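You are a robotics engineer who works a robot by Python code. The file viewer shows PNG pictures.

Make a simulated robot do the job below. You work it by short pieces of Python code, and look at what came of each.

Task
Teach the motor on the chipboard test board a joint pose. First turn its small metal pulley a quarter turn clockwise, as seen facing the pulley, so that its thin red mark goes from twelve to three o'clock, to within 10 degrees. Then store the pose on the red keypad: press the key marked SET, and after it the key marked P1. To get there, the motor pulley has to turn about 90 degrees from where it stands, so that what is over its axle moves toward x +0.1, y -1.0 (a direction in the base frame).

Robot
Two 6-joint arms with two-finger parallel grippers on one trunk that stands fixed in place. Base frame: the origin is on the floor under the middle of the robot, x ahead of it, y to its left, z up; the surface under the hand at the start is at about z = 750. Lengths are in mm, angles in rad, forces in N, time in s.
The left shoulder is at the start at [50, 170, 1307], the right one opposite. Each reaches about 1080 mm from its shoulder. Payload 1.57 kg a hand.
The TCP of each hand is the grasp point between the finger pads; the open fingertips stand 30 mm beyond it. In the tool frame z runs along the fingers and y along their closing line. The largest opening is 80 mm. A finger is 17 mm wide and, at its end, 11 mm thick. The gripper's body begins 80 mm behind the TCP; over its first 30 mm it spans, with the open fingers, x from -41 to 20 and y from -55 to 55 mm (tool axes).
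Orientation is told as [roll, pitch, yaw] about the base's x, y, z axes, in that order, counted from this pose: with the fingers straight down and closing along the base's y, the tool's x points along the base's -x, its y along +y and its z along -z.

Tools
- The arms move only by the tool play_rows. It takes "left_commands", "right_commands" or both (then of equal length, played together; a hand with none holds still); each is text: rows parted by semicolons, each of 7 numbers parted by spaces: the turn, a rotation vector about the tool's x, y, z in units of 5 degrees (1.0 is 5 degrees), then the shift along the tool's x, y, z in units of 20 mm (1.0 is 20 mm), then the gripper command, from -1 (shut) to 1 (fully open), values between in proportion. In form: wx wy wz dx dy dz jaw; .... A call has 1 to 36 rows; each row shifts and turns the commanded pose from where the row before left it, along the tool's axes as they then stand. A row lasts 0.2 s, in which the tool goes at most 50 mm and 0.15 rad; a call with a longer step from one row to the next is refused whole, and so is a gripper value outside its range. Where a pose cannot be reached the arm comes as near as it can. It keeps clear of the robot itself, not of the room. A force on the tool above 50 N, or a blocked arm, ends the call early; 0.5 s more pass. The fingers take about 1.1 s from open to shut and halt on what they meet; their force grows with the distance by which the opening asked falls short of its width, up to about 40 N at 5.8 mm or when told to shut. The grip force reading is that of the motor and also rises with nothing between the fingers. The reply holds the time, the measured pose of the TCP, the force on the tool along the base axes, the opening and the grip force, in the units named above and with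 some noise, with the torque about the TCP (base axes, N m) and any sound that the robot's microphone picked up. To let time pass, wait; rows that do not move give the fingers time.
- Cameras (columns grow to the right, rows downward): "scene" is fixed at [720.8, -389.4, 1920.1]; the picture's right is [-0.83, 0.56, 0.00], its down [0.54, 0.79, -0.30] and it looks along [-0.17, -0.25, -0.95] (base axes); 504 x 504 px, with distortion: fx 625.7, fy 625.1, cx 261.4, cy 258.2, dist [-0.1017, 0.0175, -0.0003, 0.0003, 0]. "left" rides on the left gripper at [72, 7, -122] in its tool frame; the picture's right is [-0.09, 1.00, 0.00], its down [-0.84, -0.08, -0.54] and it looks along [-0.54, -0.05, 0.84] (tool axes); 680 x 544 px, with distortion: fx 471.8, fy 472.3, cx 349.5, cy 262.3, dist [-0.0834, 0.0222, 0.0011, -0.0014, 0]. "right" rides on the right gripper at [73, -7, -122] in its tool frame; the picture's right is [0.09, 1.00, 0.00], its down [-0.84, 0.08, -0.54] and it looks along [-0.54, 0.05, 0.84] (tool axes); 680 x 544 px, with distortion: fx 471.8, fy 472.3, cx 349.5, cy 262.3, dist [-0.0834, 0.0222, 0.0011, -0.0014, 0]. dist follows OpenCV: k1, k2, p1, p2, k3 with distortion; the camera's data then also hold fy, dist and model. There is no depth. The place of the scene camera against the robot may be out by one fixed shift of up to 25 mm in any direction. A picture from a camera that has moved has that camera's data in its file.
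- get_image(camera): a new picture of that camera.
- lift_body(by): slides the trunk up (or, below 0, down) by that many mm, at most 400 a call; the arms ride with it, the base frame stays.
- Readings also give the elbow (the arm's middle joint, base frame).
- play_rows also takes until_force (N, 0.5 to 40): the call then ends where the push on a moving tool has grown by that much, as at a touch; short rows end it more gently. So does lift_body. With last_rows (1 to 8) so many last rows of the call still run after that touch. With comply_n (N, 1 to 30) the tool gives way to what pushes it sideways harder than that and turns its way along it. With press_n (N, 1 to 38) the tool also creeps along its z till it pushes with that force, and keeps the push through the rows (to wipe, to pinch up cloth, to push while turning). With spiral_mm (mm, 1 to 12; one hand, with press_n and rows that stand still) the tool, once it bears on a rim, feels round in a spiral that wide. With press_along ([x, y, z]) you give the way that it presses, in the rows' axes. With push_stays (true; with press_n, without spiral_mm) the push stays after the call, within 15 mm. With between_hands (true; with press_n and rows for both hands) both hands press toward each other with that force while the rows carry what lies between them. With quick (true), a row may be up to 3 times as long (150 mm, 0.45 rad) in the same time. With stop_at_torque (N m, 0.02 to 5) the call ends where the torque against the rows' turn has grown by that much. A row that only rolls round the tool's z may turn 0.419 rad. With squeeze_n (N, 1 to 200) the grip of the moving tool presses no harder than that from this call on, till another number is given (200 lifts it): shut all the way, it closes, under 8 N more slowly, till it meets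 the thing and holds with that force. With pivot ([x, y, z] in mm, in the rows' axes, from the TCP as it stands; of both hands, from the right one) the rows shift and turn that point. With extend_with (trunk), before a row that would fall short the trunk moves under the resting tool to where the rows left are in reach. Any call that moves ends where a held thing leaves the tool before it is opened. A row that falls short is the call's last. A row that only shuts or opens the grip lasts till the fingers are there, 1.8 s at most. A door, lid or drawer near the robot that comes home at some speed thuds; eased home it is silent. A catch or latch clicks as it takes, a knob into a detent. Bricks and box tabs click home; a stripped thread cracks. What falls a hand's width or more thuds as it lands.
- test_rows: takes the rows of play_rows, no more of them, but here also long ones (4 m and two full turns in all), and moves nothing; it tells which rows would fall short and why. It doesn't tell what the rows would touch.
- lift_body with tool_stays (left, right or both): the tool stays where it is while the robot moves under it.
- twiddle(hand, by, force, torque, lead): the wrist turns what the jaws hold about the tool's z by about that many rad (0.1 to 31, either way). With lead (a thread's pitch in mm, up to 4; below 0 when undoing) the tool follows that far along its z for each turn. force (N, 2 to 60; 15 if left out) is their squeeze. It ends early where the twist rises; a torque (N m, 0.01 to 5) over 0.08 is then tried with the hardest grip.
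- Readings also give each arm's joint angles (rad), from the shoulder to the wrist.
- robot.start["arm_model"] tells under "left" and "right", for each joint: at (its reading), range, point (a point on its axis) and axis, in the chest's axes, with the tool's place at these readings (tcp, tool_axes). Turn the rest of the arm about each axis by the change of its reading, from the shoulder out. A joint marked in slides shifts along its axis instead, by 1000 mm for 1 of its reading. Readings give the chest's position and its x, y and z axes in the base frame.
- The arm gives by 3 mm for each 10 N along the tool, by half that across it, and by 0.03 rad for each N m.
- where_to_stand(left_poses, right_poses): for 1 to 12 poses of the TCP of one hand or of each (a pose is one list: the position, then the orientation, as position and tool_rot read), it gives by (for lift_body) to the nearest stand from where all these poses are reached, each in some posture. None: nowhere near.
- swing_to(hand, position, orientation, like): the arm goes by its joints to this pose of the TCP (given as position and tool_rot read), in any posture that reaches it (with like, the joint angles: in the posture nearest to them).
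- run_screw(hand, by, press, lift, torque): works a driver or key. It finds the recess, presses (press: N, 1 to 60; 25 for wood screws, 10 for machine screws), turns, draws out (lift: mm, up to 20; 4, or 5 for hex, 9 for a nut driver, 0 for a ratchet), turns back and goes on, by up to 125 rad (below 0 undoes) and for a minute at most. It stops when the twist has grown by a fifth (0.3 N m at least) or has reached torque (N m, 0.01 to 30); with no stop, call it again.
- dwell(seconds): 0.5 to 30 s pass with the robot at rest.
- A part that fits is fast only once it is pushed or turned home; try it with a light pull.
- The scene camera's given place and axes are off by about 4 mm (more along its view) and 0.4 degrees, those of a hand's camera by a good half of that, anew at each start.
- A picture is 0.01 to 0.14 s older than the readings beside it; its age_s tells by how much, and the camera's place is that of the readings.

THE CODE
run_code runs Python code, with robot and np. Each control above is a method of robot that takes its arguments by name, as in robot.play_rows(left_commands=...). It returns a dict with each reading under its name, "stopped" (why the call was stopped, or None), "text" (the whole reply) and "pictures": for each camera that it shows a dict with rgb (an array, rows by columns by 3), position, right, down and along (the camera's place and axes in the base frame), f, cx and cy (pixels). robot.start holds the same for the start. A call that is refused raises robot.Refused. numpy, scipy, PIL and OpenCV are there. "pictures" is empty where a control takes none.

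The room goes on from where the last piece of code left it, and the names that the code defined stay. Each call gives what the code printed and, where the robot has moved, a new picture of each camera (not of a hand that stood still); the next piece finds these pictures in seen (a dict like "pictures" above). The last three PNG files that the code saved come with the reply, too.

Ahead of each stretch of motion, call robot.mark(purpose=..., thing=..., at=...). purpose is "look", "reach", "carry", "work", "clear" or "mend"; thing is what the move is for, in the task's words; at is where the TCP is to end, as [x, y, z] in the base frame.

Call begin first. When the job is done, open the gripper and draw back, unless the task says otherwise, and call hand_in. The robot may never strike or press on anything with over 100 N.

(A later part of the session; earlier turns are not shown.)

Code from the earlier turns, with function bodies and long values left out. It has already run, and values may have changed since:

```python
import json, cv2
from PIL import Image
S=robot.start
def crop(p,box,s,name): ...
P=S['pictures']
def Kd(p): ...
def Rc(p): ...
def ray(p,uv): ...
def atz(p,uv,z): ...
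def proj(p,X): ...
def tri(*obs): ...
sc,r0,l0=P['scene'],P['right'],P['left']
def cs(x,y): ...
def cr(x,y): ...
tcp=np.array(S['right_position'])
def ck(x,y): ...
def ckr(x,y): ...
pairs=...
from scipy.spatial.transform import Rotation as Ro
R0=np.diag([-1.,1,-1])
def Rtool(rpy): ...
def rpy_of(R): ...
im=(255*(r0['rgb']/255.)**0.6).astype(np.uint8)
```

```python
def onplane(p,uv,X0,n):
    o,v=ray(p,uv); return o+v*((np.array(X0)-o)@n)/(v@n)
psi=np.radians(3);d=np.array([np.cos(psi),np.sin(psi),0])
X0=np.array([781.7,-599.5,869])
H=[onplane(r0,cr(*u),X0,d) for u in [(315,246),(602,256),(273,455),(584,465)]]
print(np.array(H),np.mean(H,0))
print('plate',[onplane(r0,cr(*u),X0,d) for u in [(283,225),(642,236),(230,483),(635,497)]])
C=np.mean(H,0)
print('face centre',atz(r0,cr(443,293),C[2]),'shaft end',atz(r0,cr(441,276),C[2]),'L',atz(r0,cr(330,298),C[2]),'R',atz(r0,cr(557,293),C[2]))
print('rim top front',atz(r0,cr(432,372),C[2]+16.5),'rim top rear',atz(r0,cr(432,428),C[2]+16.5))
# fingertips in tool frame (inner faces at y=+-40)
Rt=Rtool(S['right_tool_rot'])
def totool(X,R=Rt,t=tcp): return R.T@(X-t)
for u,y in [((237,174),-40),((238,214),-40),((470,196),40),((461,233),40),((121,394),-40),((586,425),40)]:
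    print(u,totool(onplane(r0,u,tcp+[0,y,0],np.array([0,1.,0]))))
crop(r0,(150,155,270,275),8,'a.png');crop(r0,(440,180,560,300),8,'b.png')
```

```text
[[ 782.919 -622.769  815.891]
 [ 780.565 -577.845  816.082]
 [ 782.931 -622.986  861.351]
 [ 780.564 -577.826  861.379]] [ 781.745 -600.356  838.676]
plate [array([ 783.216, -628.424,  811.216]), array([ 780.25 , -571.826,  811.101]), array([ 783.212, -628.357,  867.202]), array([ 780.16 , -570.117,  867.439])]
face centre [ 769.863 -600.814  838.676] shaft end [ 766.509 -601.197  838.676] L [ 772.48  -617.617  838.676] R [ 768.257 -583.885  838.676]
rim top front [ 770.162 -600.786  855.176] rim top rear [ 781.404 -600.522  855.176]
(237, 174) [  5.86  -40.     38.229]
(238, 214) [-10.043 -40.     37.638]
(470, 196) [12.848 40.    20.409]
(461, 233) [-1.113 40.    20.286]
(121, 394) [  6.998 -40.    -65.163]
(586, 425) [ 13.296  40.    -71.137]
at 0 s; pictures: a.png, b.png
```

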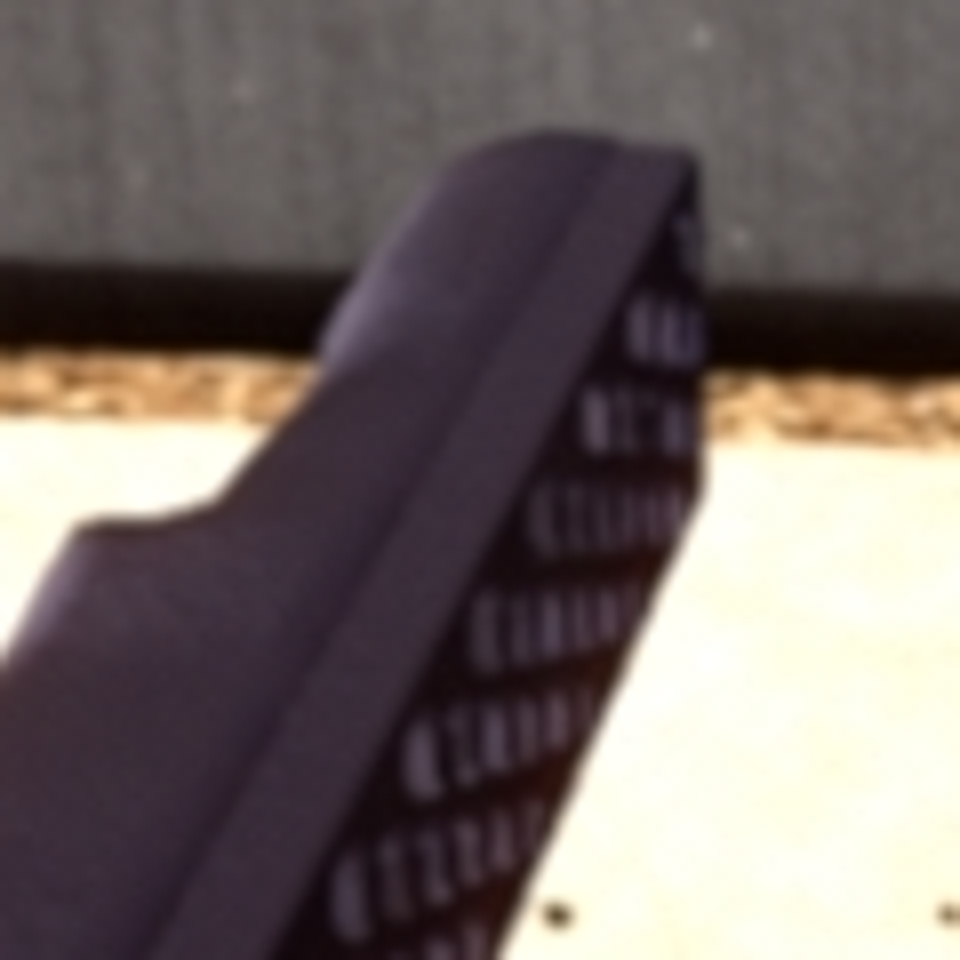

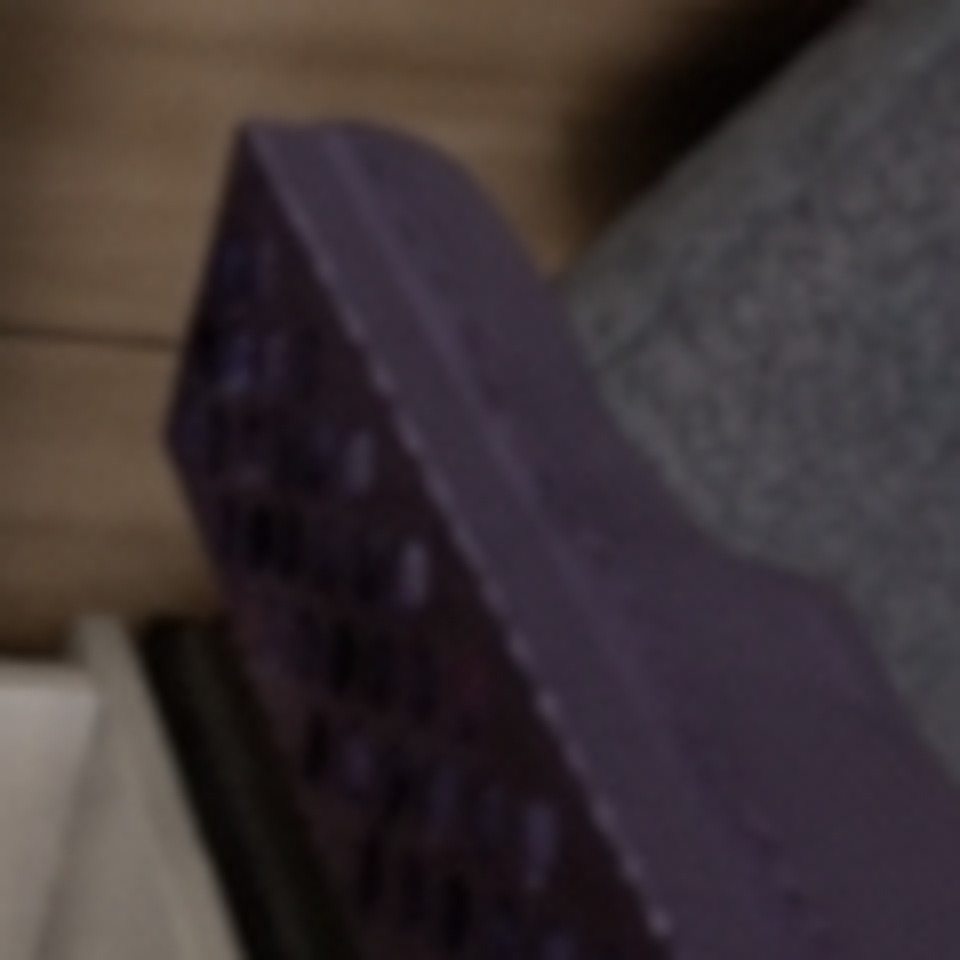

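```python
LW=220.
def Rgrip(th,e=np.radians(30),psi=np.radians(3)):
    ph=np.arcsin(np.sin(e)/np.cos(th))
    return (Ro.from_euler('z',psi)*Ro.from_euler('x',th)*Ro.from_euler('y',-(np.pi/2-ph))).as_matrix()@R0
def pose(r,h): return np.array(r[h+'_position'],float),Rtool(r[h+'_tool_rot'])
def wrist(p,R): return p-LW*R[:,2]
def rows(p,R,poses,gaps):
    out=[]
    if np.isscalar(gaps): gaps=[gaps]*len(poses)
    for (q,Q),g in zip(poses,gaps):
        w=Ro.from_matrix(R.T@Q).as_rotvec(); s=R.T@(q-p)
        assert np.linalg.norm(w)<.15 and np.linalg.norm(s)<50,(w,s)
        out.append(" ".join("%.4f"%v for v in [*(np.degrees(w)/5),*(s/20),np.clip(g/40-1,-1,1)])); p,R=q,Q
    return ";".join(out)
def ease(n,k=2):
    v=np.array([min(1,(i+1)/(k+1),(n-i)/(k+1)) for i in range(n)]); return np.cumsum(v)/v.sum()
def wpath(p,R,W1,R1,n):
    W0=wrist(p,R); W1=np.array([W1[0],W1[1],W0[2]]); rv=Ro.from_matrix(R.T@R1).as_rotvec(); o=[]
    for s in ease(n):
        Q=R@Ro.from_rotvec(rv*s).as_matrix(); o.append((W0+(W1-W0)*s+LW*Q[:,2],Q))
    return o
G=np.array([772.7,-600.8,838.7]); th0=np.radians(-44)
Rg=Rgrip(th0); Wpre=G-248*Rg[:,2]-35*d
p,R=pose(S,'right'); pr=wpath(p,R,Wpre,Rg,13)
pl0,Rl=pose(S,'left'); pl=wpath(pl0,Rl,[662,40],Rl,13)
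print(pr[-1][0],rpy_of(Rg),Wpre)
rr=rows(p,R,pr,41); rl=rows(pl0,Rl,pl,80)
print(robot.test_rows(left_commands=rl,right_commands=rr)['text'])
Gh=G.copy();Gh[2]=wrist(p,R)[2]-124
turn=[(Gh-28*Rgrip(t)[:,2],Rgrip(t)) for t in np.linspace(th0,th0+np.pi/2,19)]
print(robot.test_rows(right_commands=rows(p,R,pr+turn,41))['text'])
print(robot.where_to_stand(right_poses=[[*(G-28*Rgrip(t)[:,2]),*rpy_of(Rgrip(t))] for t in np.linspace(th0,th0+np.pi/2,5)])['text'])
```

```text
[ 716.938 -590.184 1195.5  ] [-0.947 -0.544  0.675] [ 553.431 -492.382  962.7  ]
every row is in reach
every row is in reach
by: None
at 0 s; pictures: scene
```

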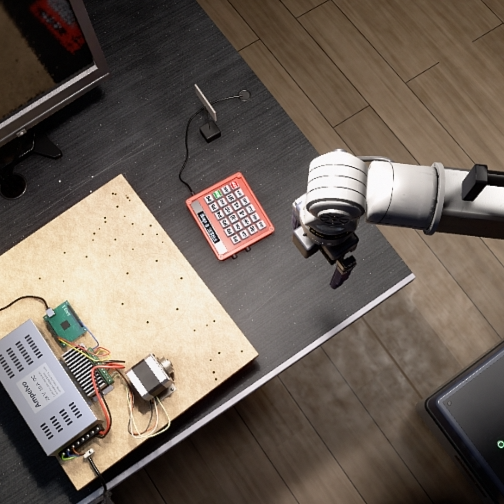

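```python
for by in (0,-100,-300,-320,-340,-350,-360):
    Gt=Gh+[0,0,by]
    print(by,robot.where_to_stand(right_poses=[[*(Gt-28*Rgrip(t)[:,2]),*rpy_of(Rgrip(t))] for t in np.linspace(th0,th0+np.pi/2,3)])['text'])
```

```text
0 by: 0.0
-100 by: -100.0
-300 by: -300.0
-320 by: None
-340 by: None
-350 by: None
-360 by: None
at 0 s; pictures: scene
```

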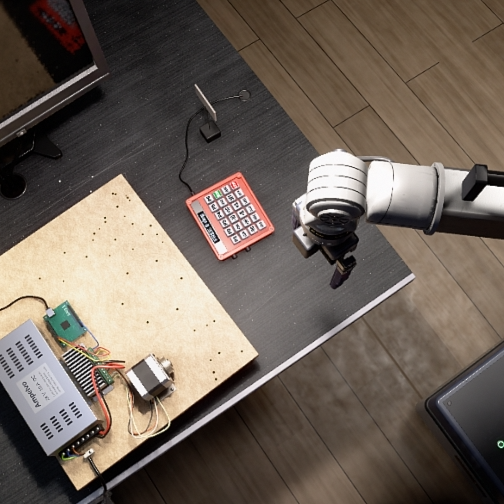

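```python
for by in (-20,-50,-140,-200,-240,-400,-500):
    Gt=Gh+[0,0,by]
    print(by,robot.where_to_stand(right_poses=[[*(Gt-28*Rgrip(t)[:,2]),*rpy_of(Rgrip(t))] for t in np.linspace(th0,th0+np.pi/2,3)])['text'])
```

```text
-20 by: None
-50 by: None
-140 by: None
-200 by: -200.0
-240 by: None
-400 by: -400.0
-500 by: -500.0
at 0 s; pictures: scene
```

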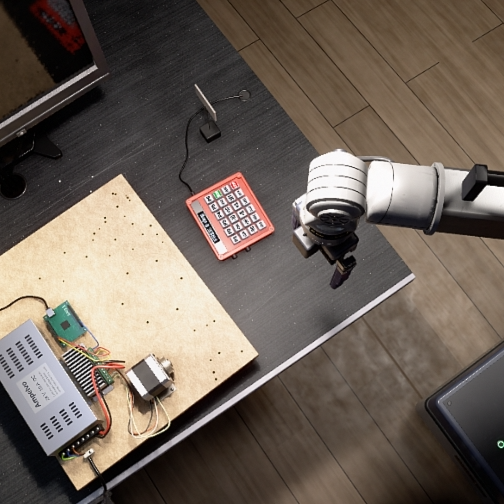

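```python
robot.mark(purpose="reach",thing="motor pulley",at=[float(v) for v in (G-28*Rg[:,2]).round(1)])
r=robot.play_rows(left_commands=rl,right_commands=rr)
print(r['text'])
```

```text
time_s: 3.8
left_position: [662.1, 40.1, 1085.7]
left_tool_rot: [0.002, 0.003, 0.0]
left_contact_force: [0.3, -1.0, 0.6]
left_wrist_torque: [0.02, 0.03, 0.0]
left_finger_gap: 80.2
left_grasp_force: 0.0
left_joint angles: [-0.208, 0.0, 0.105, 0.122, 0.0, -1.571, 0.208]
left_elbow: [565.4, 59.3, 1305.0]
right_position: [715.7, -588.3, 1197.3]
right_tool_rot: [-0.952, -0.54, 0.674]
right_contact_force: [-0.3, 0.7, -0.9]
right_wrist_torque: [-0.01, -0.01, 0.0]
right_finger_gap: 41.2
right_grasp_force: 0.1
right_joint angles: [0.567, 0.0, 0.098, 0.098, 0.038, -0.52, -0.981]
right_elbow: [466.7, -436.0, 1306.6]
left joints allow a turn about the tool's z of: [3.142, -2.793]
right joints allow a turn about the tool's z of: [4.014, -1.92]
trunk travel left (down, up): [-812.0, 158.0]
chest position: [0.8, -0.2, 1305.8]
chest axes: [[1.0, 0.0, -0.0005], [0.0, 1.0, 0.0006], [0.0005, -0.0006, 1.0]]
at 4 s; pictures: scene, right, left
```

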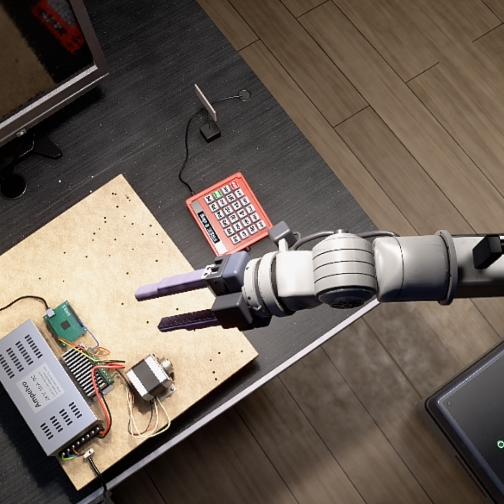

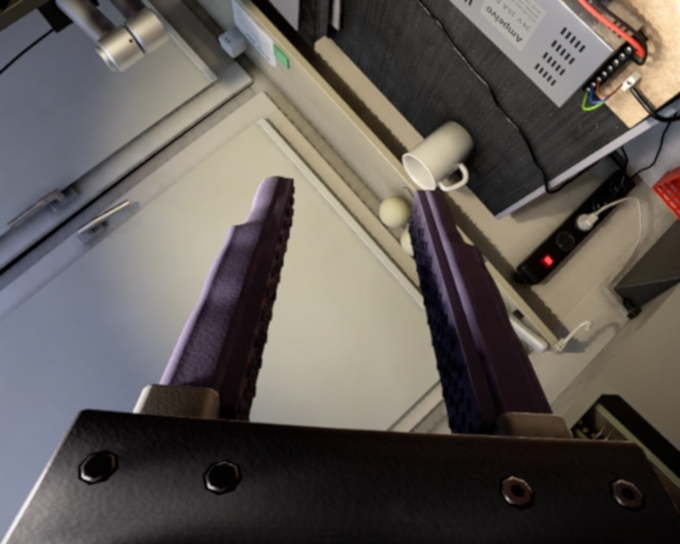

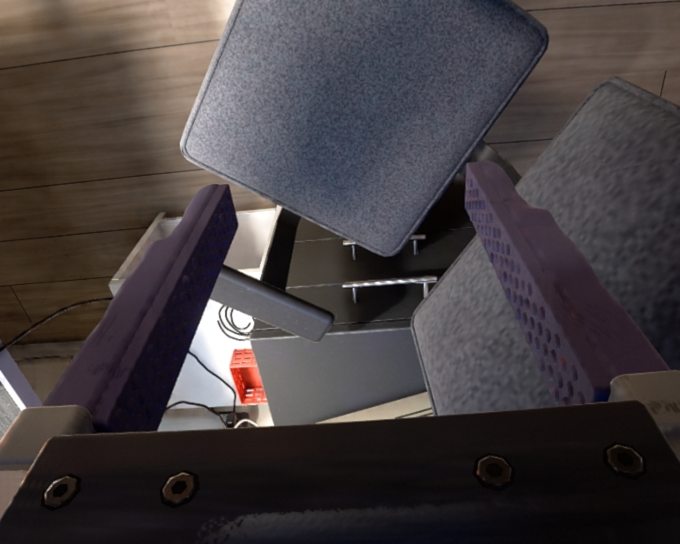

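```python
l1=seen['left']; r1=seen['right']; sc1=seen['scene']; rd1=r
print('seat',tri((l0,(318,198)),(l1,(391,255))),'back',tri((l0,(317,255)),(l1,(412,322))))
r=robot.lift_body(by=-260)
print(r['text'])
```

```text
seat (array([1082.986,   84.146,  420.949]), [1.6, 1.6]) back (array([1060.469,   99.508,  653.73 ]), [0.5, 0.5])
time_s: 7.2
left_position: [663.3, 38.9, 826.5]
left_tool_rot: [0.002, 0.003, 0.0]
left_contact_force: [-0.4, -0.6, -0.1]
left_wrist_torque: [0.02, 0.02, 0.0]
left_finger_gap: 80.2
left_grasp_force: 0.1
left_joint angles: [-0.209, 0.0, 0.105, 0.122, 0.0, -1.571, 0.209]
left_elbow: [563.2, 59.2, 1044.3]
right_position: [714.0, -588.9, 935.8]
right_tool_rot: [-0.95, -0.542, 0.675]
right_contact_force: [0.0, -0.7, 0.4]
right_wrist_torque: [0.02, 0.01, 0.02]
right_finger_gap: 41.2
right_grasp_force: 0.1
right_joint angles: [0.567, 0.0, 0.098, 0.098, 0.042, -0.522, -0.984]
right_elbow: [466.6, -437.8, 1046.4]
trunk travel left (down, up): [-552.0, 418.0]
chest position: [0.9, 0.7, 1048.0]
chest axes: [[1.0, 0.0, -0.0004], [0.0, 1.0, 0.0006], [0.0004, -0.0006, 1.0]]
at 7 s; pictures: scene, right, left
```

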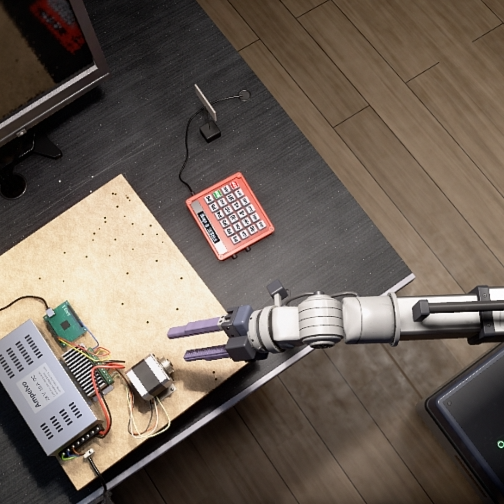

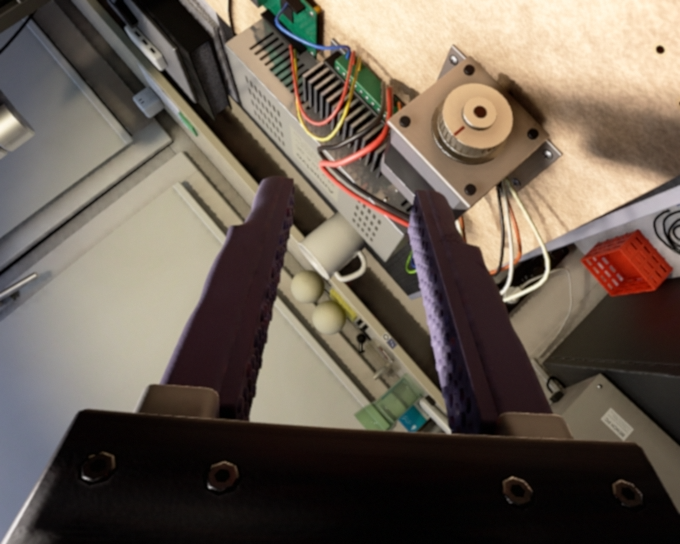

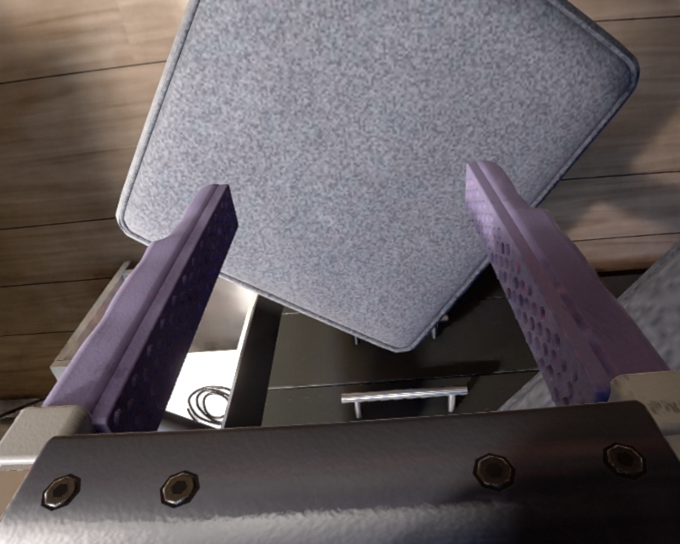

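```python
g=robot.get_image(camera='right'); print(g.keys()); print(g['text'])
def avgpic(cam='right',n=10):
    gs=[robot.get_image(camera=cam) for i in range(n)]
    ps=[g['pictures'][cam] for g in gs]
    q=dict(ps[0]); q['rgb']=np.mean([p['rgb'] for p in ps],0).round().astype(np.uint8)
    for k in('position','right','down','along'): q[k]=np.mean([p[k] for p in ps],0)
    print('sd',np.std([p['position'] for p in ps],0),np.std([p['along'] for p in ps],0)*1000)
    return q,gs
r2,gs=avgpic()
print(r2['position'],seen['right']['position'])
crop(r2,(375,30,575,230),5,'a.png')
```

```text
dict_keys(['stopped', 'text', 'taken', 'pictures'])
taken
sd [0. 0. 0.] [0. 0. 0.]
[ 577.  -578.2  965.6] [ 577.  -578.2  965.6]
at 7 s; pictures: a.png
```

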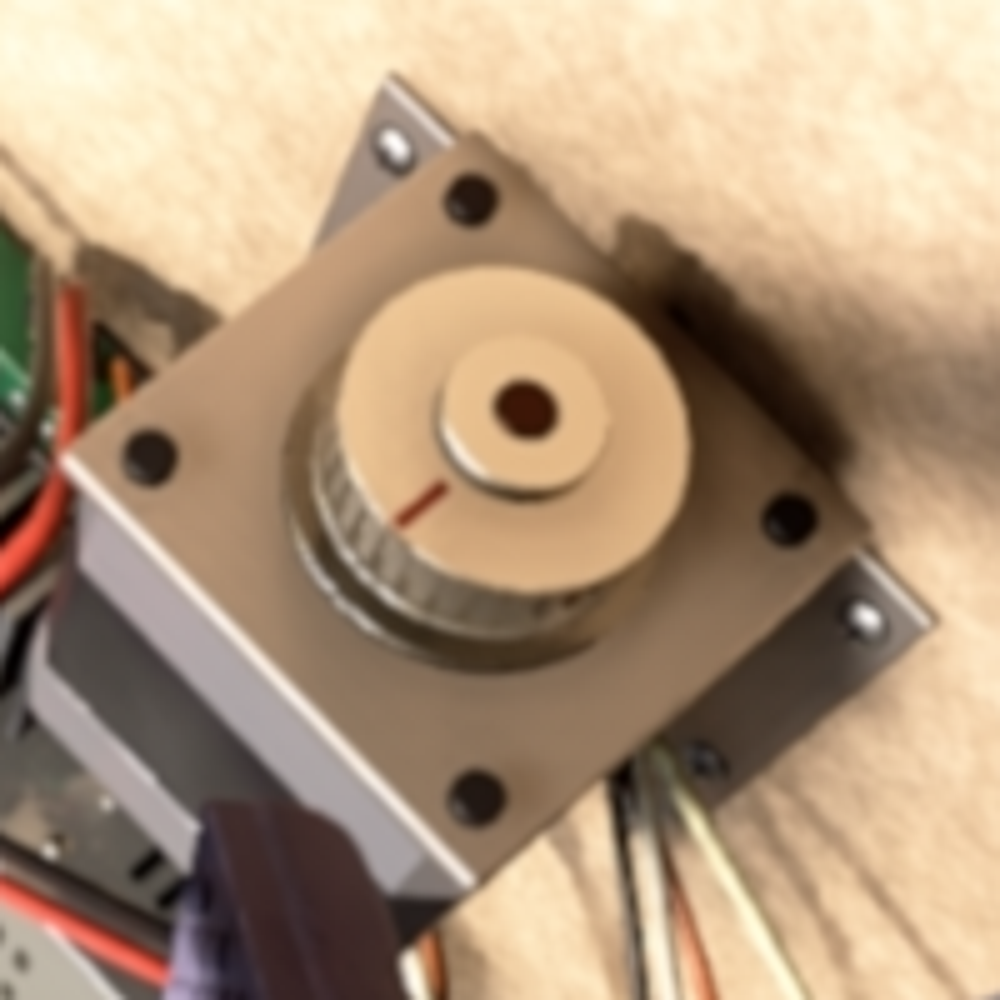

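```python
print(r1['position'],r2['position'],Rc(r1),Rc(r2))
for rd,c in((S,r0),(rd1,r1),(r,r2)):
    p_,R_=pose(rd,'right'); print(R_.T@(c['position']-p_),(Rc(c)@R_).ravel())
rd2=r
def c2(x,y): return (375+(x+.5)/5-.5,30+(y+.5)/5-.5)
M={'h-b':((315,246),(471,199)),'h+b':((602,256),(789,520)),'h-t':((273,455),(150,458)),'h+t':((584,465),(476,797)),
'shaft':((441,276),(526,408)),'s-':((243,267),(394,148)),'s+':((680,285),(866,619)),'mark':((434,351),(422,505)),
'pt-':((230,483),(68,449)),'pt+':((635,497),(478,882)),'pb+':((642,236),(868,525)),'f-':((215,236),(391,72)),'f+':((718,256),(936,622))}
T={}
for k,(a,b) in M.items():
    T[k],e=tri((r0,cr(*a)),(r2,c2(*b))); print(k,T[k],e)
print(np.mean([T[k] for k in('h-b','h+b','h-t','h+t')],0))
for u in [(348,285.5),(359,289),(327.5,262),(328,278)]: print(u,tri((r0,u),(r2,(660,49))))
```

```text
[ 576.8 -578.7 1223.1] [ 577.  -578.2  965.6] [[-0.097  0.663 -0.743]
 [ 0.154  0.747  0.647]
 [ 0.983 -0.052 -0.174]] [[-0.098  0.663 -0.742]
 [ 0.154  0.747  0.647]
 [ 0.983 -0.051 -0.175]]
[  74.1   -5.8 -121.1] [ 0.093  0.996 -0.001 -0.837  0.077 -0.542 -0.539  0.051  0.841]
[  74.681   -6.332 -120.14 ] [ 0.092  0.996 -0.001 -0.836  0.077 -0.544 -0.542  0.05   0.839]
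[  70.527   -8.182 -121.369] [ 0.093  0.996  0.    -0.837  0.079 -0.542 -0.54   0.051  0.84 ]
h-b [ 776.86  -621.418  822.886] [0.5, 0.5]
h+b [ 773.153 -577.547  824.339] [0.2, 0.2]
h-t [ 779.034 -621.92   865.387] [0.5, 0.5]
h+t [ 775.854 -577.672  866.022] [0.1, 0.1]
shaft [ 761.136 -600.4    844.657] [0.4, 0.4]
s- [ 787.179 -633.048  817.758] [0.9, 0.9]
s+ [ 783.866 -565.118  817.817] [0.2, 0.2]
mark [ 764.962 -600.197  856.334] [0.3, 0.3]
pt- [ 780.019 -627.519  870.433] [0.3, 0.3]
pt+ [ 776.367 -570.936  871.197] [0.8, 0.8]
pb+ [ 775.266 -571.89   816.746] [0.0, 0.0]
f- [ 784.362 -638.313  814.008] [0.5, 0.5]
f+ [ 780.161 -560.001  814.747] [0.3, 0.3]
[ 776.225 -599.639  844.658]
(348, 285.5) (array([ 722.907, -558.137,  794.627]), [10.9, 10.9])
(359, 289) (array([ 657.413, -558.46 ,  880.89 ]), [16.5, 16.5])
(327.5, 262) (array([ 621.775, -573.577,  911.67 ]), [1.8, 1.8])
(328, 278) (array([ 699.251, -569.968,  820.233]), [0.4, 0.4])
at 7 s; pictures: none, as the robot has not moved
```

```python
def cropg(p,box,s,name,gam=.6):
    im=Image.fromarray((255*(p['rgb']/255.)**gam).astype(np.uint8)).crop(box); im.resize((im.width*s,im.height*s),Image.BICUBIC).save(name)
cropg(r1,(240,160,470,290),6,'a.png')
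cropg(r2,(60,370,660,530),2,'b.png')
cropg(sc1,(120,250,260,350),9,'c.png',.8)
def blob(p,uv,rad,dark=True):
    g=p['rgb'].astype(float).mean(2); u,v=uv
    for it in range(4):
        ys,xs=np.mgrid[int(v-rad-2):int(v+rad+3),int(u-rad-2):int(u+rad+3)]
        m=(xs-u)**2+(ys-v)**2<=rad**2; a=g[ys,xs]*(-1 if dark else 1)
        ring=m&((xs-u)**2+(ys-v)**2>(rad-1.3)**2)
        lo=np.median(a[ring]);hi=a[m].max(); w=np.clip((a-lo)/(hi-lo)-.35,0,.4)*m
        u,v=(w*xs).sum()/w.sum(),(w*ys).sum()/w.sum()
    return np.array([u,v])
O0={k:blob(r0,cr(*M[k][0]),3.6) for k in('h-b','h+b','h-t','h+t','shaft')}
O2={k:blob(r2,c2(*M[k][1]),8.5) for k in('h-b','h+b','h-t','h+t','shaft')}
for k in O0: print(k,O0[k],np.array(cr(*M[k][0])),O2[k],np.array(c2(*M[k][1])))
```

```text
h-b [274.742 334.938] [274.571 334.714] [469.064  69.596] [468.8  69.4]
h+b [315.537 336.292] [315.571 336.143] [532.76  133.151] [532.4 133.6]
h-t [268.698 364.512] [268.571 364.571] [404.803 121.011] [404.6 121.2]
h+t [312.985 366.07 ] [313. 366.] [470.405 189.01 ] [469.8 189. ]
shaft [292.756 339.165] [292.571 339.   ] [479.817 111.54 ] [479.8 111.2]
at 7 s; pictures: a.png, b.png, c.png
```

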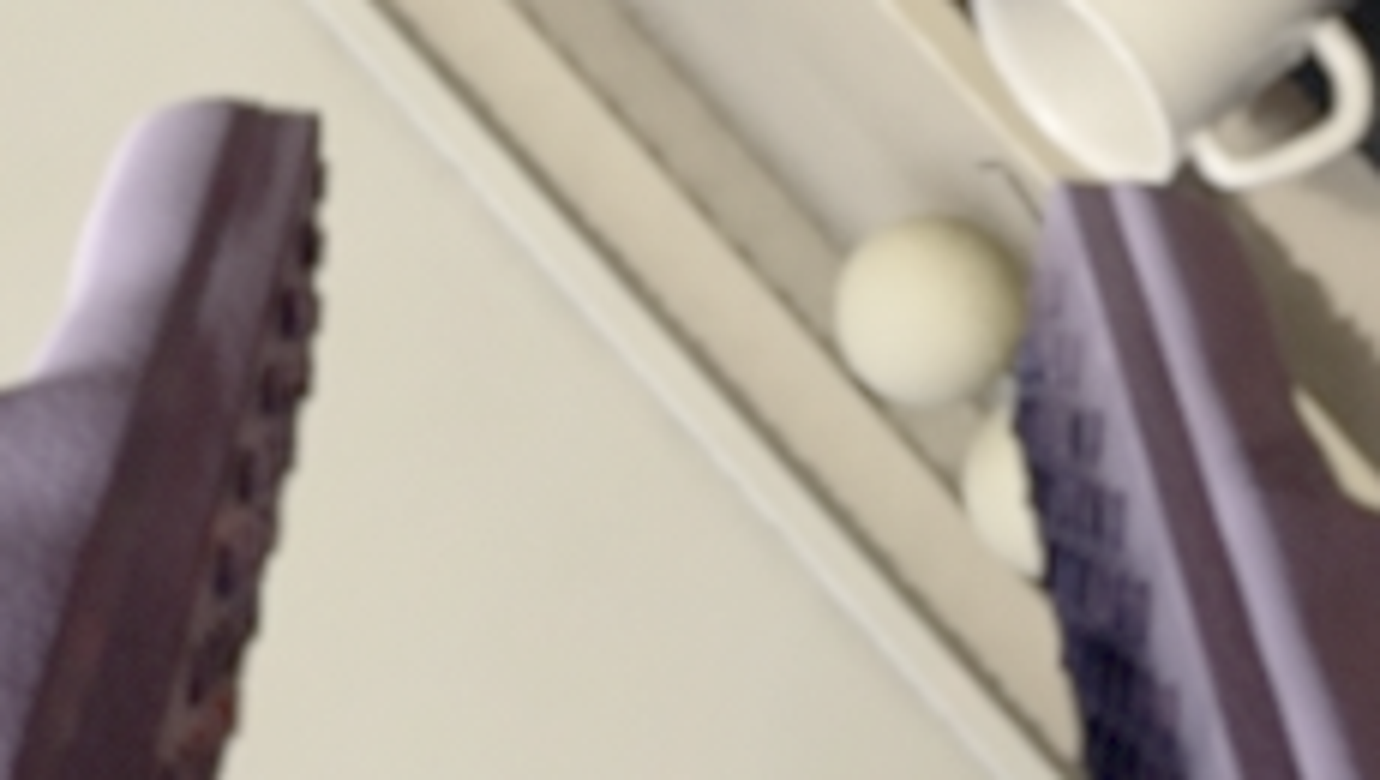

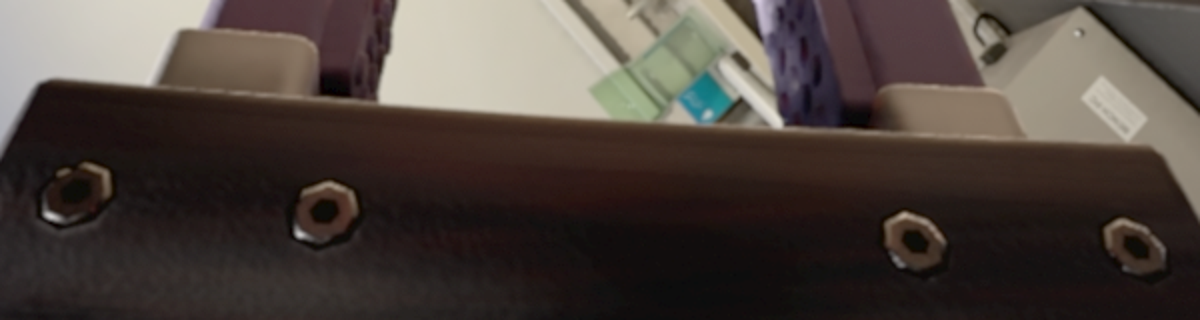

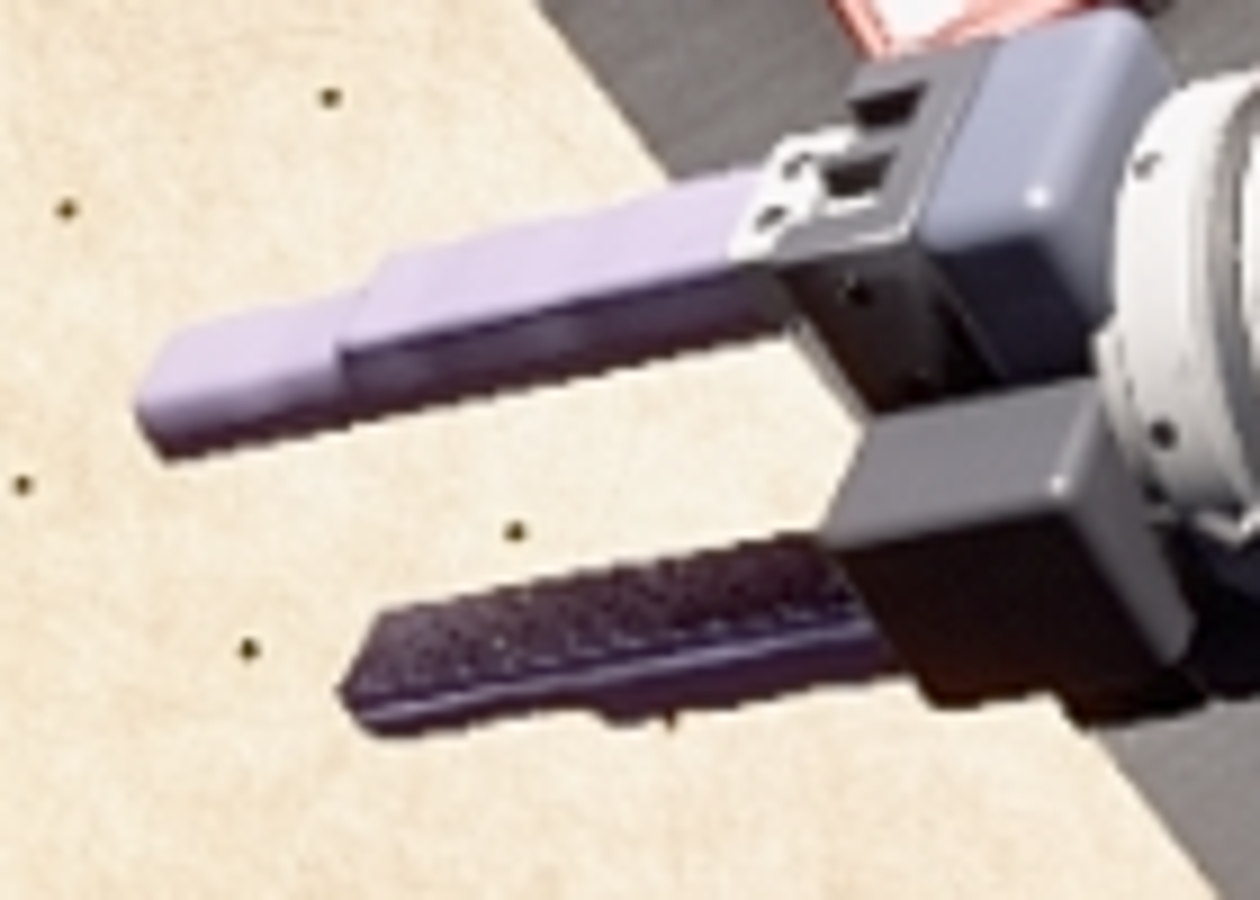

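```python
from scipy.optimize import least_squares
def orth(A):
    U,_,V=np.linalg.svd(A); return U@V
CT=orth(np.array([[.0927,.9957,0],[-.8365,.0778,-.5425],[-.540,.0503,.840]])).T   # camera axes in tool frame (columns)
ct=np.array([72.8,-6.8,-121.7])
K,D=Kd(r0)
def pj(Xc): return cv2.projectPoints(np.atleast_2d(Xc).astype(float),np.zeros(3),np.zeros(3),K,D)[0][:,0]
def fuse(rd,c):
    p1,R1=pose(rd,'right'); R2=orth(Rc(c).T)@CT.T; p2=c['position']-R2@ct
    return (p1+p2)/2,orth(R1+R2)
def f8(x,y,o): return (o[0]+(x+.5)/8-.5,o[1]+(y+.5)/8-.5)
def f6(x,y): return (240+(x+.5)/6-.5,160+(y+.5)/6-.5)
FT=[(1,-40,f8(695,150,(150,155))),(-1,-40,f8(708,490,(150,155))),(1,40,f8(240,122,(440,180))),(-1,40,f8(163,435,(440,180))),
    (1,-20.6,f6(320,110)),(1,20.6,f6(1055,182)),(-1,20.6,f6(1012,412))]
O0['s-']=cr(243,267);O0['s+']=cr(680,285);O2['s-']=c2(394,148);O2['s+']=c2(866,619)
O0['hole']=blob(r0,(327.5,262),3.5)*0+blob(r0,(328,278),3.);O2['hole']=blob(r2,(660,49),7)
rim2=[c2(*u) for u in [(339,400),(490,265),(691,455),(540,593),(398,535),(390,300),(630,330),(650,555)]]
views=[dict(pose=fuse(S,r0),obs=O0,rim=[cr(*u) for u in[(330,298),(557,293),(443,217),(438,372)]]),dict(pose=fuse(rd2,r2),obs=O2,rim=rim2)]
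pa,Ra=fuse(rd1,r1); pb,Rb=views[1]['pose']; views[1]['pose']=((pa+[0,0,-260]+pb)/2,orth(Ra+Rb))
def model(m):
    C=m[:3];ps=m[3];a,sh,fa,rad=m[4:8]; Rm=Ro.from_euler('z',ps).as_matrix()
    L={'h-b':(0,-a,-a),'h+b':(0,a,-a),'h-t':(0,-a,a),'h+t':(0,a,a),'shaft':(-sh,0,0),'s-':(m[8],-m[9],m[10]),'s+':(m[8],m[9],m[10])}
    o={k:C+Rm@np.array(v) for k,v in L.items()}; o['hole']=m[11:14]; return o,C-fa*Rm[:,0],Rm[:,0],rad
def unpack(x):
    cR=CT@Ro.from_rotvec(x[3:6]).as_matrix(); cp=ct+CT@x[:3]
    ps=[(v['pose'][0]+x[23+6*i:26+6*i],Ro.from_rotvec(x[26+6*i:29+6*i]).as_matrix()@v['pose'][1]) for i,v in enumerate(views)]
    return cp,cR,ps
def cam(p,R,cp,cR):
    A=R@cR; return dict(r0,position=p+R@cp,right=A[:,0],down=A[:,1],along=A[:,2])
def res(x):
    cp,cR,ps=unpack(x); o=[x[:3]/[1.5,1.5,2.5],x[3:6]/.003,[(x[6]-7.8)/.7,(x[7]-30)/.5,x[8]/.3]]
    for sx,y,uv in FT: o.append((pj(cR.T@(np.array([sx*x[6],y+np.sign(y)*x[8],x[7]])-cp))[0]-uv)/.6)
    pts,F,ax,rad=model(x[9:23])
    for i,(v,(p,R)) in enumerate(zip(views,ps)):
        o+= [x[23+6*i:26+6*i]/.8,x[26+6*i:29+6*i]/.001]; c=cam(p,R,cp,cR)
        for k,uv in v['obs'].items(): o.append((proj(c,pts[k])[0]-uv)/(.7 if k in('s-','s+') else .25))
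        o.append([(np.linalg.norm(onplane(c,uv,F,ax)-F)-rad)/.3 for uv in v['rim']])
    return np.concatenate(o)
def solve():
    x0=np.r_[np.zeros(6),7.8,30,0,776,-600,844,.06,22,15,11,16,9,34,-27,699,-570,815,np.zeros(6*len(views))]
    s=least_squares(res,x0,x_scale='jac',diff_step=None,loss='soft_l1',f_scale=2); sd=np.sqrt(np.diag(np.linalg.inv(s.jac.T@s.jac)))
    print('cost',s.cost,len(s.fun),'cam',s.x[:9]);print('motor',s.x[9:23]);print('sd',sd[9:23]);print(s.x[23:].reshape(-1,6)); return s
sol=solve(); print(sol.fun.round(1))
```

```text
cost 13.147920939853993 79 cam [-1.091 -0.365  0.569  0.     0.001 -0.002  7.944 29.859  0.563]
motor [ 782.103 -601.256  839.708    0.055   22.474   14.985   11.983   16.678
    9.293   34.718  -27.105  708.485 -571.243  808.298]
sd [1.927 0.723 1.467 0.004 0.17  0.23  0.224 0.147 1.374 0.399 1.083 3.382
 0.712 4.078]
[[ 0.332  0.165  0.168 -0.    -0.     0.   ]
 [-0.332 -0.165 -0.168  0.     0.    -0.   ]]
[-0.7 -0.2  0.2  0.1  0.2 -0.6  0.2 -0.3  1.9  0.2  0.7 -0.3 -1.2  0.1
 -0.6 -0.1 -0.3  0.5  0.9 -0.2 -1.  -0.4  1.7  0.4  0.2  0.2 -0.1 -0.3
  0.2 -0.6 -0.2  0.6 -0.2  0.4  0.1  0.4 -0.5 -0.1  0.2  0.4  0.5  0.3
 -0.3 -0.   0.  -0.2  0.9  1.   0.4 -0.4 -0.2 -0.2  0.2  0.2 -0.2  0.2
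 -0.3 -0.1  0.3  0.5  0.5 -0.7  0.   0.3  0.1  0.1 -0.3 -0.3  0.1  0.
  0.  -0.2 -0.   0.1 -0.3 -1.  -0.  -2.9  1.3]
at 7 s; pictures: none, as the robot has not moved
```

```python
r=robot.lift_body(by=-78); print(r['text']); rd3=r
r3,_=avgpic(n=4)
crop(r3,(250,100,450,300),5,'a.png')
```

```text
time_s: 8.7
left_position: [663.1, 39.1, 748.1]
left_tool_rot: [0.002, 0.003, 0.0]
left_contact_force: [-0.1, -0.9, -0.3]
left_wrist_torque: [0.03, 0.03, 0.01]
left_finger_gap: 80.2
left_grasp_force: 0.0
left_joint angles: [-0.209, 0.0, 0.105, 0.122, 0.0, -1.571, 0.209]
left_elbow: [563.9, 60.1, 968.0]
right_position: [714.9, -588.5, 858.6]
right_tool_rot: [-0.951, -0.54, 0.677]
right_contact_force: [-0.6, -0.2, 0.0]
right_wrist_torque: [0.0, -0.01, -0.04]
right_finger_gap: 41.2
right_grasp_force: 0.0
right_joint angles: [0.567, 0.0, 0.098, 0.098, 0.04, -0.522, -0.981]
right_elbow: [469.6, -433.8, 970.7]
trunk travel left (down, up): [-474.0, 496.0]
chest position: [-0.3, -0.2, 968.4]
chest axes: [[1.0, 0.0, -0.0004], [0.0, 1.0, 0.0006], [0.0004, -0.0006, 1.0]]
sd [0. 0. 0.] [0. 0. 0.]
at 9 s; pictures: scene, right, left, a.png
```

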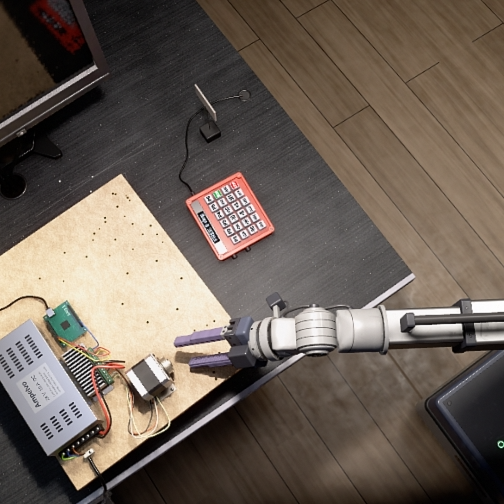

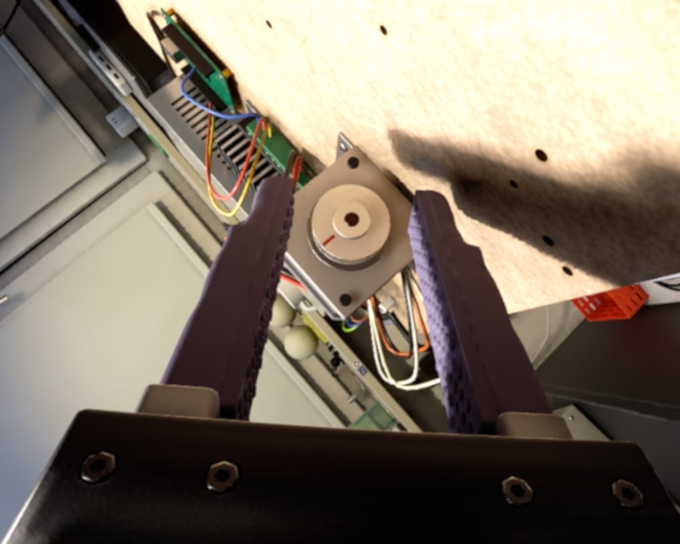

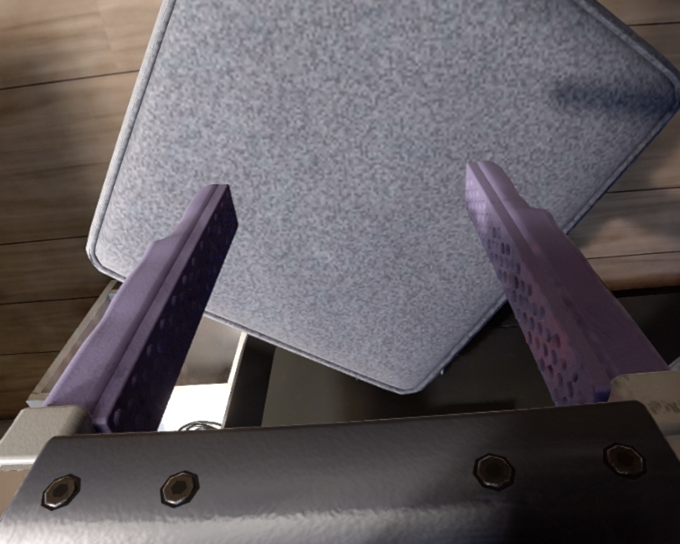

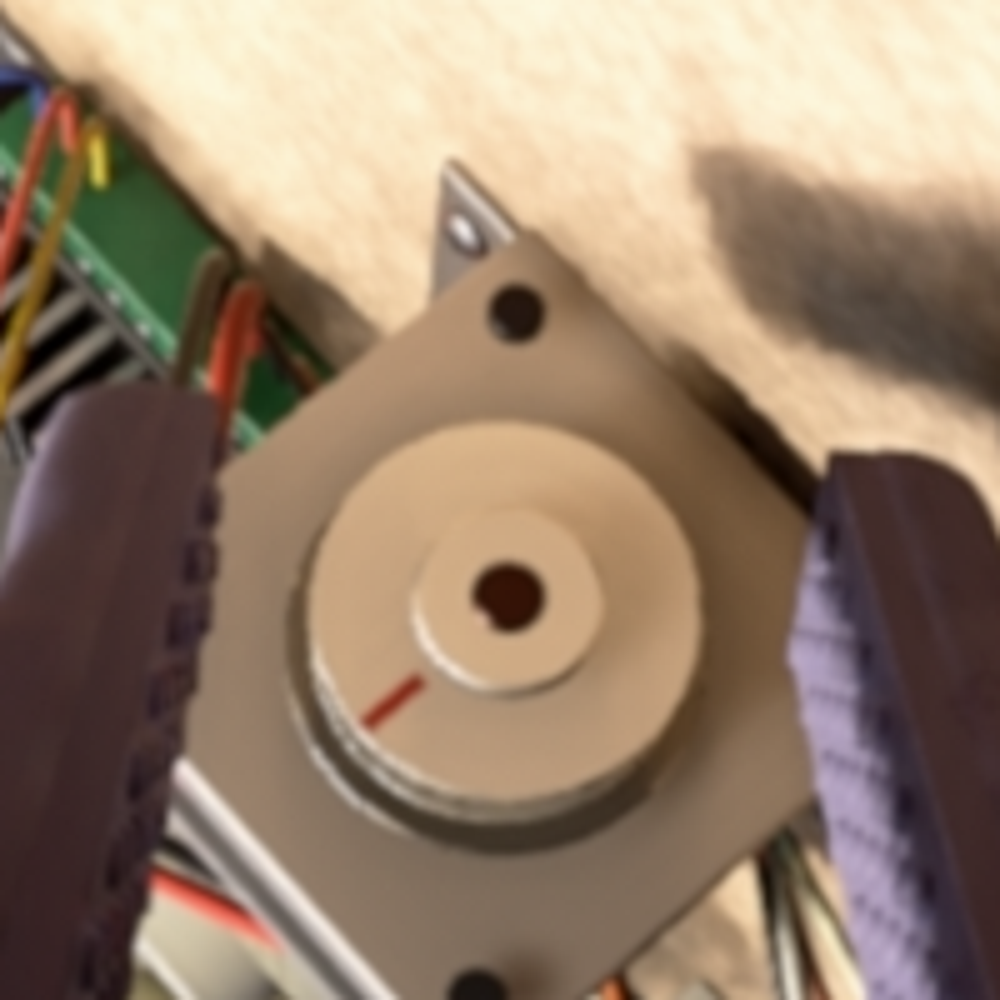

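```python
def c3(x,y): return (250+(x+.5)/5-.5,100+(y+.5)/5-.5)
O3={'h-b':blob(r3,c3(517,313),9),'h+t':blob(r3,(345,299.5),9),'shaft':blob(r3,c3(509,596),10),'s-':c3(464,232),'hole':blob(r3,(541,155),10)}
rim3=[c3(*u) for u in[(307,612),(500,419),(703,615),(505,804),(362,738),(365,472),(643,478),(640,752)]]
pc_,Rc_=fuse(rd3,r3); pm=(pa+[0,0,-338]+pb+[0,0,-78]+pc_)/3; Rm_=orth(Ra+Rb+Rc_)
views[1]['pose']=(pm+[0,0,78],Rm_); views.append(dict(pose=(pm,Rm_),obs=O3,rim=rim3))
_res=res
def res(x): return np.r_[_res(x),(x[29:32]-x[35:38])/.25,(x[32:35]-x[38:41])/.0005]
sol=solve(); print(sol.fun.round(1))
cp,cR,ps=unpack(sol.x); pts,F,ax,rad=model(sol.x[9:23]); C=sol.x[9:12]
p3,R3=ps[2]; print('pose',p3,rpy_of(R3),'cmd',pr[-1][0]-[0,0,338],rpy_of(Rg),'wrist',wrist(p3,R3))
c3_=cam(p3,R3,cp,cR);c2_=cam(*ps[1],cp,cR);c0_=cam(*ps[0],cp,cR)
for u in [(367,724),(422,680)]:
    m=onplane(c3_,c3(*u),F,ax)-F; print('mark',m,np.degrees(np.arctan2(-m[1],m[2])))
for a,b in [((328,278),(513,183.5)),((348,285.5),(548,241)),((359,289),(567,271)),((327.5,262),(541,155)),((269,269),(383,30))]:
    print(tri((c0_,blob(r0,a,3)),(c3_,blob(r3,b,8))))
for k,(a,b) in pairs.items(): print(k,tri((sc,a),(c0_,b)))
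```

```text
cost 50.84396574851056 109 cam [-1.312 -0.535  0.595 -0.001  0.002 -0.002  7.942 29.8    0.546]
motor [ 782.179 -601.3    839.905    0.056   22.498   14.967   11.886   16.735
    9.654   34.786  -27.425  734.789 -570.383  776.606]
sd [1.162 0.569 0.728 0.004 0.077 0.199 0.201 0.089 0.835 0.275 0.55  1.4
 0.569 1.059]
[[ 0.475 -0.189 -0.103  0.    -0.    -0.   ]
 [-0.259 -0.086  0.104 -0.     0.     0.   ]
 [-0.202  0.278 -0.002  0.     0.     0.   ]]
[-0.9 -0.4  0.2 -0.3  0.6 -0.5  0.2 -0.4  1.8  0.2  0.7 -0.4 -1.3  0.2
 -0.6 -0.1 -0.3  0.6  0.9 -0.2 -1.  -0.4  1.6  0.6 -0.2 -0.1  0.1 -0.3
 -0.2 -1.  -0.5  0.6 -1.   0.2  0.   0.5 -0.8 -0.3 -0.1  0.3  0.4  0.4
 -0.5  0.8 11.4 -0.6  0.9  0.6  0.2 -0.3 -0.1  0.1 -0.3  0.2  0.1  0.2
 -0.2  0.1  0.6  0.4  0.7 -0.5  0.5  0.4  0.4  0.3 -0.2 -0.1  0.2 -0.7
 -7.1 -0.4  0.1  0.1 -0.7 -1.4 -0.  -2.8  1.  -0.3  0.3 -0.   0.1  0.2
  0.  -0.3  0.2 -1.6 -0.9  0.5 -0.1 -0.1  0.2  0.8  1.4  0.7  0.2 -0.2
  1.1  0.3  0.6 -0.6 -0.1 -0.2 -1.5  0.4 -0.7  0.1  0.2]
pose [ 715.014 -588.863  858.509] [-0.95  -0.541  0.675] cmd [ 716.938 -590.184  857.5  ] [-0.947 -0.544  0.675] wrist [ 551.752 -490.244  968.143]
mark [ 0.007 -0.119 15.706] 0.4356724716983462
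mark [-0.003  0.056  9.732] -0.33232170078543066
(array([ 708.494, -571.256,  808.868]), [0.0, 0.0])
(array([ 715.964, -550.029,  808.709]), [0.1, 0.1])
(array([ 719.76 , -537.861,  808.48 ]), [0.2, 0.2])
(array([ 689.172, -573.067,  808.433]), [0.0, 0.0])
(array([ 702.543, -631.972,  809.34 ]), [0.3, 0.3])
P1 (array([ 539.911, -743.028,  783.002]), [2.6, 2.6])
SET (array([ 502.11 , -817.968,  786.888]), [3.2, 3.2])
P6 (array([ 539.113, -840.671,  786.634]), [3.0, 3.0])
HOLD (array([ 483.283, -737.21 ,  788.795]), [3.0, 3.0])
s1 (array([ 581.338, -731.478,  775.498]), [2.9, 2.9])
s2 (array([ 573.447, -858.897,  782.963]), [3.0, 3.0])
s3 (array([ 470.781, -721.25 ,  782.191]), [3.0, 3.0])
at 9 s; pictures: none, as the robot has not moved
```

```python
O3['hole']=blob(r3,(513,183.5),8); sol=solve()
cp,cR,ps=unpack(sol.x); pts,F,ax,rad=model(sol.x[9:23]); C=sol.x[9:12]; psi=sol.x[12]; p3,R3=ps[2]
from scipy.optimize import brentq
piv=np.array([-2.1,0,27.9]); G=C-9.5*ax; Wz=wrist(p3,R3)[2]
def gpose(th,G,Wz):
    def mk(ph):
        R=(Ro.from_euler('z',psi)*Ro.from_euler('x',th)*Ro.from_euler('y',-(np.pi/2-ph))).as_matrix()@R0; return G-R@piv,R
    return mk(brentq(lambda ph:wrist(*mk(ph))[2]-Wz,.1,1.4))
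for t in (-44,0,46):
    q,Q=gpose(np.radians(t),G,Wz)
    cs_=np.array([q+Q@[x,y,30] for x in(-8.3,8.3) for y in(-32,32)])
    print(t,q,'low',cs_[:,2].min(),'to plate',((C-cs_)@ax).min(),'cam',q+Q@ct)
q,Q=gpose(th0,G,Wz)
rv=Ro.from_matrix(R3.T@Q).as_rotvec(); app=[]
for s,k in zip(ease(8,1),[.25,.5,.75,1,1,1,1,1]):
    Qi=R3@Ro.from_rotvec(rv*k).as_matrix(); dl=q-p3; al=(dl@ax)*ax
    app.append((p3+al*s+(dl-al)*k,Qi))
print(q-p3,rv)
robot.mark(purpose="reach",thing="motor pulley",at=[float(v) for v in q.round(1)])
r=robot.play_rows(right_commands=rows(p3,R3,app,41),until_force=5); print(r['text']); rd4=r
r4,_=avgpic(n=4); crop(r4,(250,120,450,320),5,'a.png')
```

```text
cost 16.721617838448037 109 cam [-1.082 -0.255  0.52   0.001  0.001 -0.002  7.945 29.843  0.572]
motor [ 781.585 -601.442  839.977    0.055   22.449   14.937   11.914   16.698
    9.556   34.723  -27.319  707.497 -571.473  809.421]
sd [1.136 0.563 0.725 0.004 0.073 0.194 0.2   0.087 0.826 0.271 0.544 1.13
 0.536 0.859]
[[ 0.33   0.027  0.175 -0.    -0.     0.   ]
 [-0.234 -0.132 -0.093  0.     0.    -0.   ]
 [-0.091  0.105 -0.081  0.     0.    -0.   ]]
-44 [ 750.652 -590.096  853.468] low 811.4945672285974 to plate 3.562179785569596 cam [ 613.031 -576.185  885.465]
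0 [ 747.271 -603.329  852.805] low 830.0183816852248 to plate 4.463111015452026 cam [ 606.057 -617.906  854.553]
46 [ 752.853 -617.084  853.535] low 811.0815676599689 to plate 3.463284715397372 cam [ 619.879 -660.105  878.514]
[35.528 -1.059 -4.962] [-0.005  0.038  0.   ]
time_s: 10.8
left_position: [663.2, 39.2, 747.9]
left_tool_rot: [0.002, 0.003, 0.0]
left_contact_force: [-1.2, 0.0, -0.1]
left_wrist_torque: [0.05, -0.02, -0.01]
left_finger_gap: 80.2
left_grasp_force: 0.0
left_joint angles: [-0.209, 0.0, 0.105, 0.122, 0.0, -1.571, 0.209]
left_elbow: [563.9, 60.1, 968.0]
right_position: [751.0, -589.2, 853.1]
right_tool_rot: [-0.925, -0.526, 0.638]
right_contact_force: [-0.3, -1.0, -0.5]
right_wrist_torque: [0.02, -0.01, -0.03]
right_finger_gap: 41.2
right_grasp_force: 0.0
right_joint angles: [0.531, 0.0, 0.113, 0.113, -0.066, -0.548, -0.866]
right_elbow: [506.7, -437.3, 969.0]
right joints allow a turn about the tool's z of: [3.84, -2.094]
trunk travel left (down, up): [-474.0, 496.0]
chest position: [-0.2, -0.2, 968.4]
chest axes: [[1.0, 0.0, -0.0005], [0.0, 1.0, 0.0006], [0.0005, -0.0006, 1.0]]
sd [0. 0. 0.] [0. 0. 0.]
at 11 s; pictures: scene, right, a.png
```

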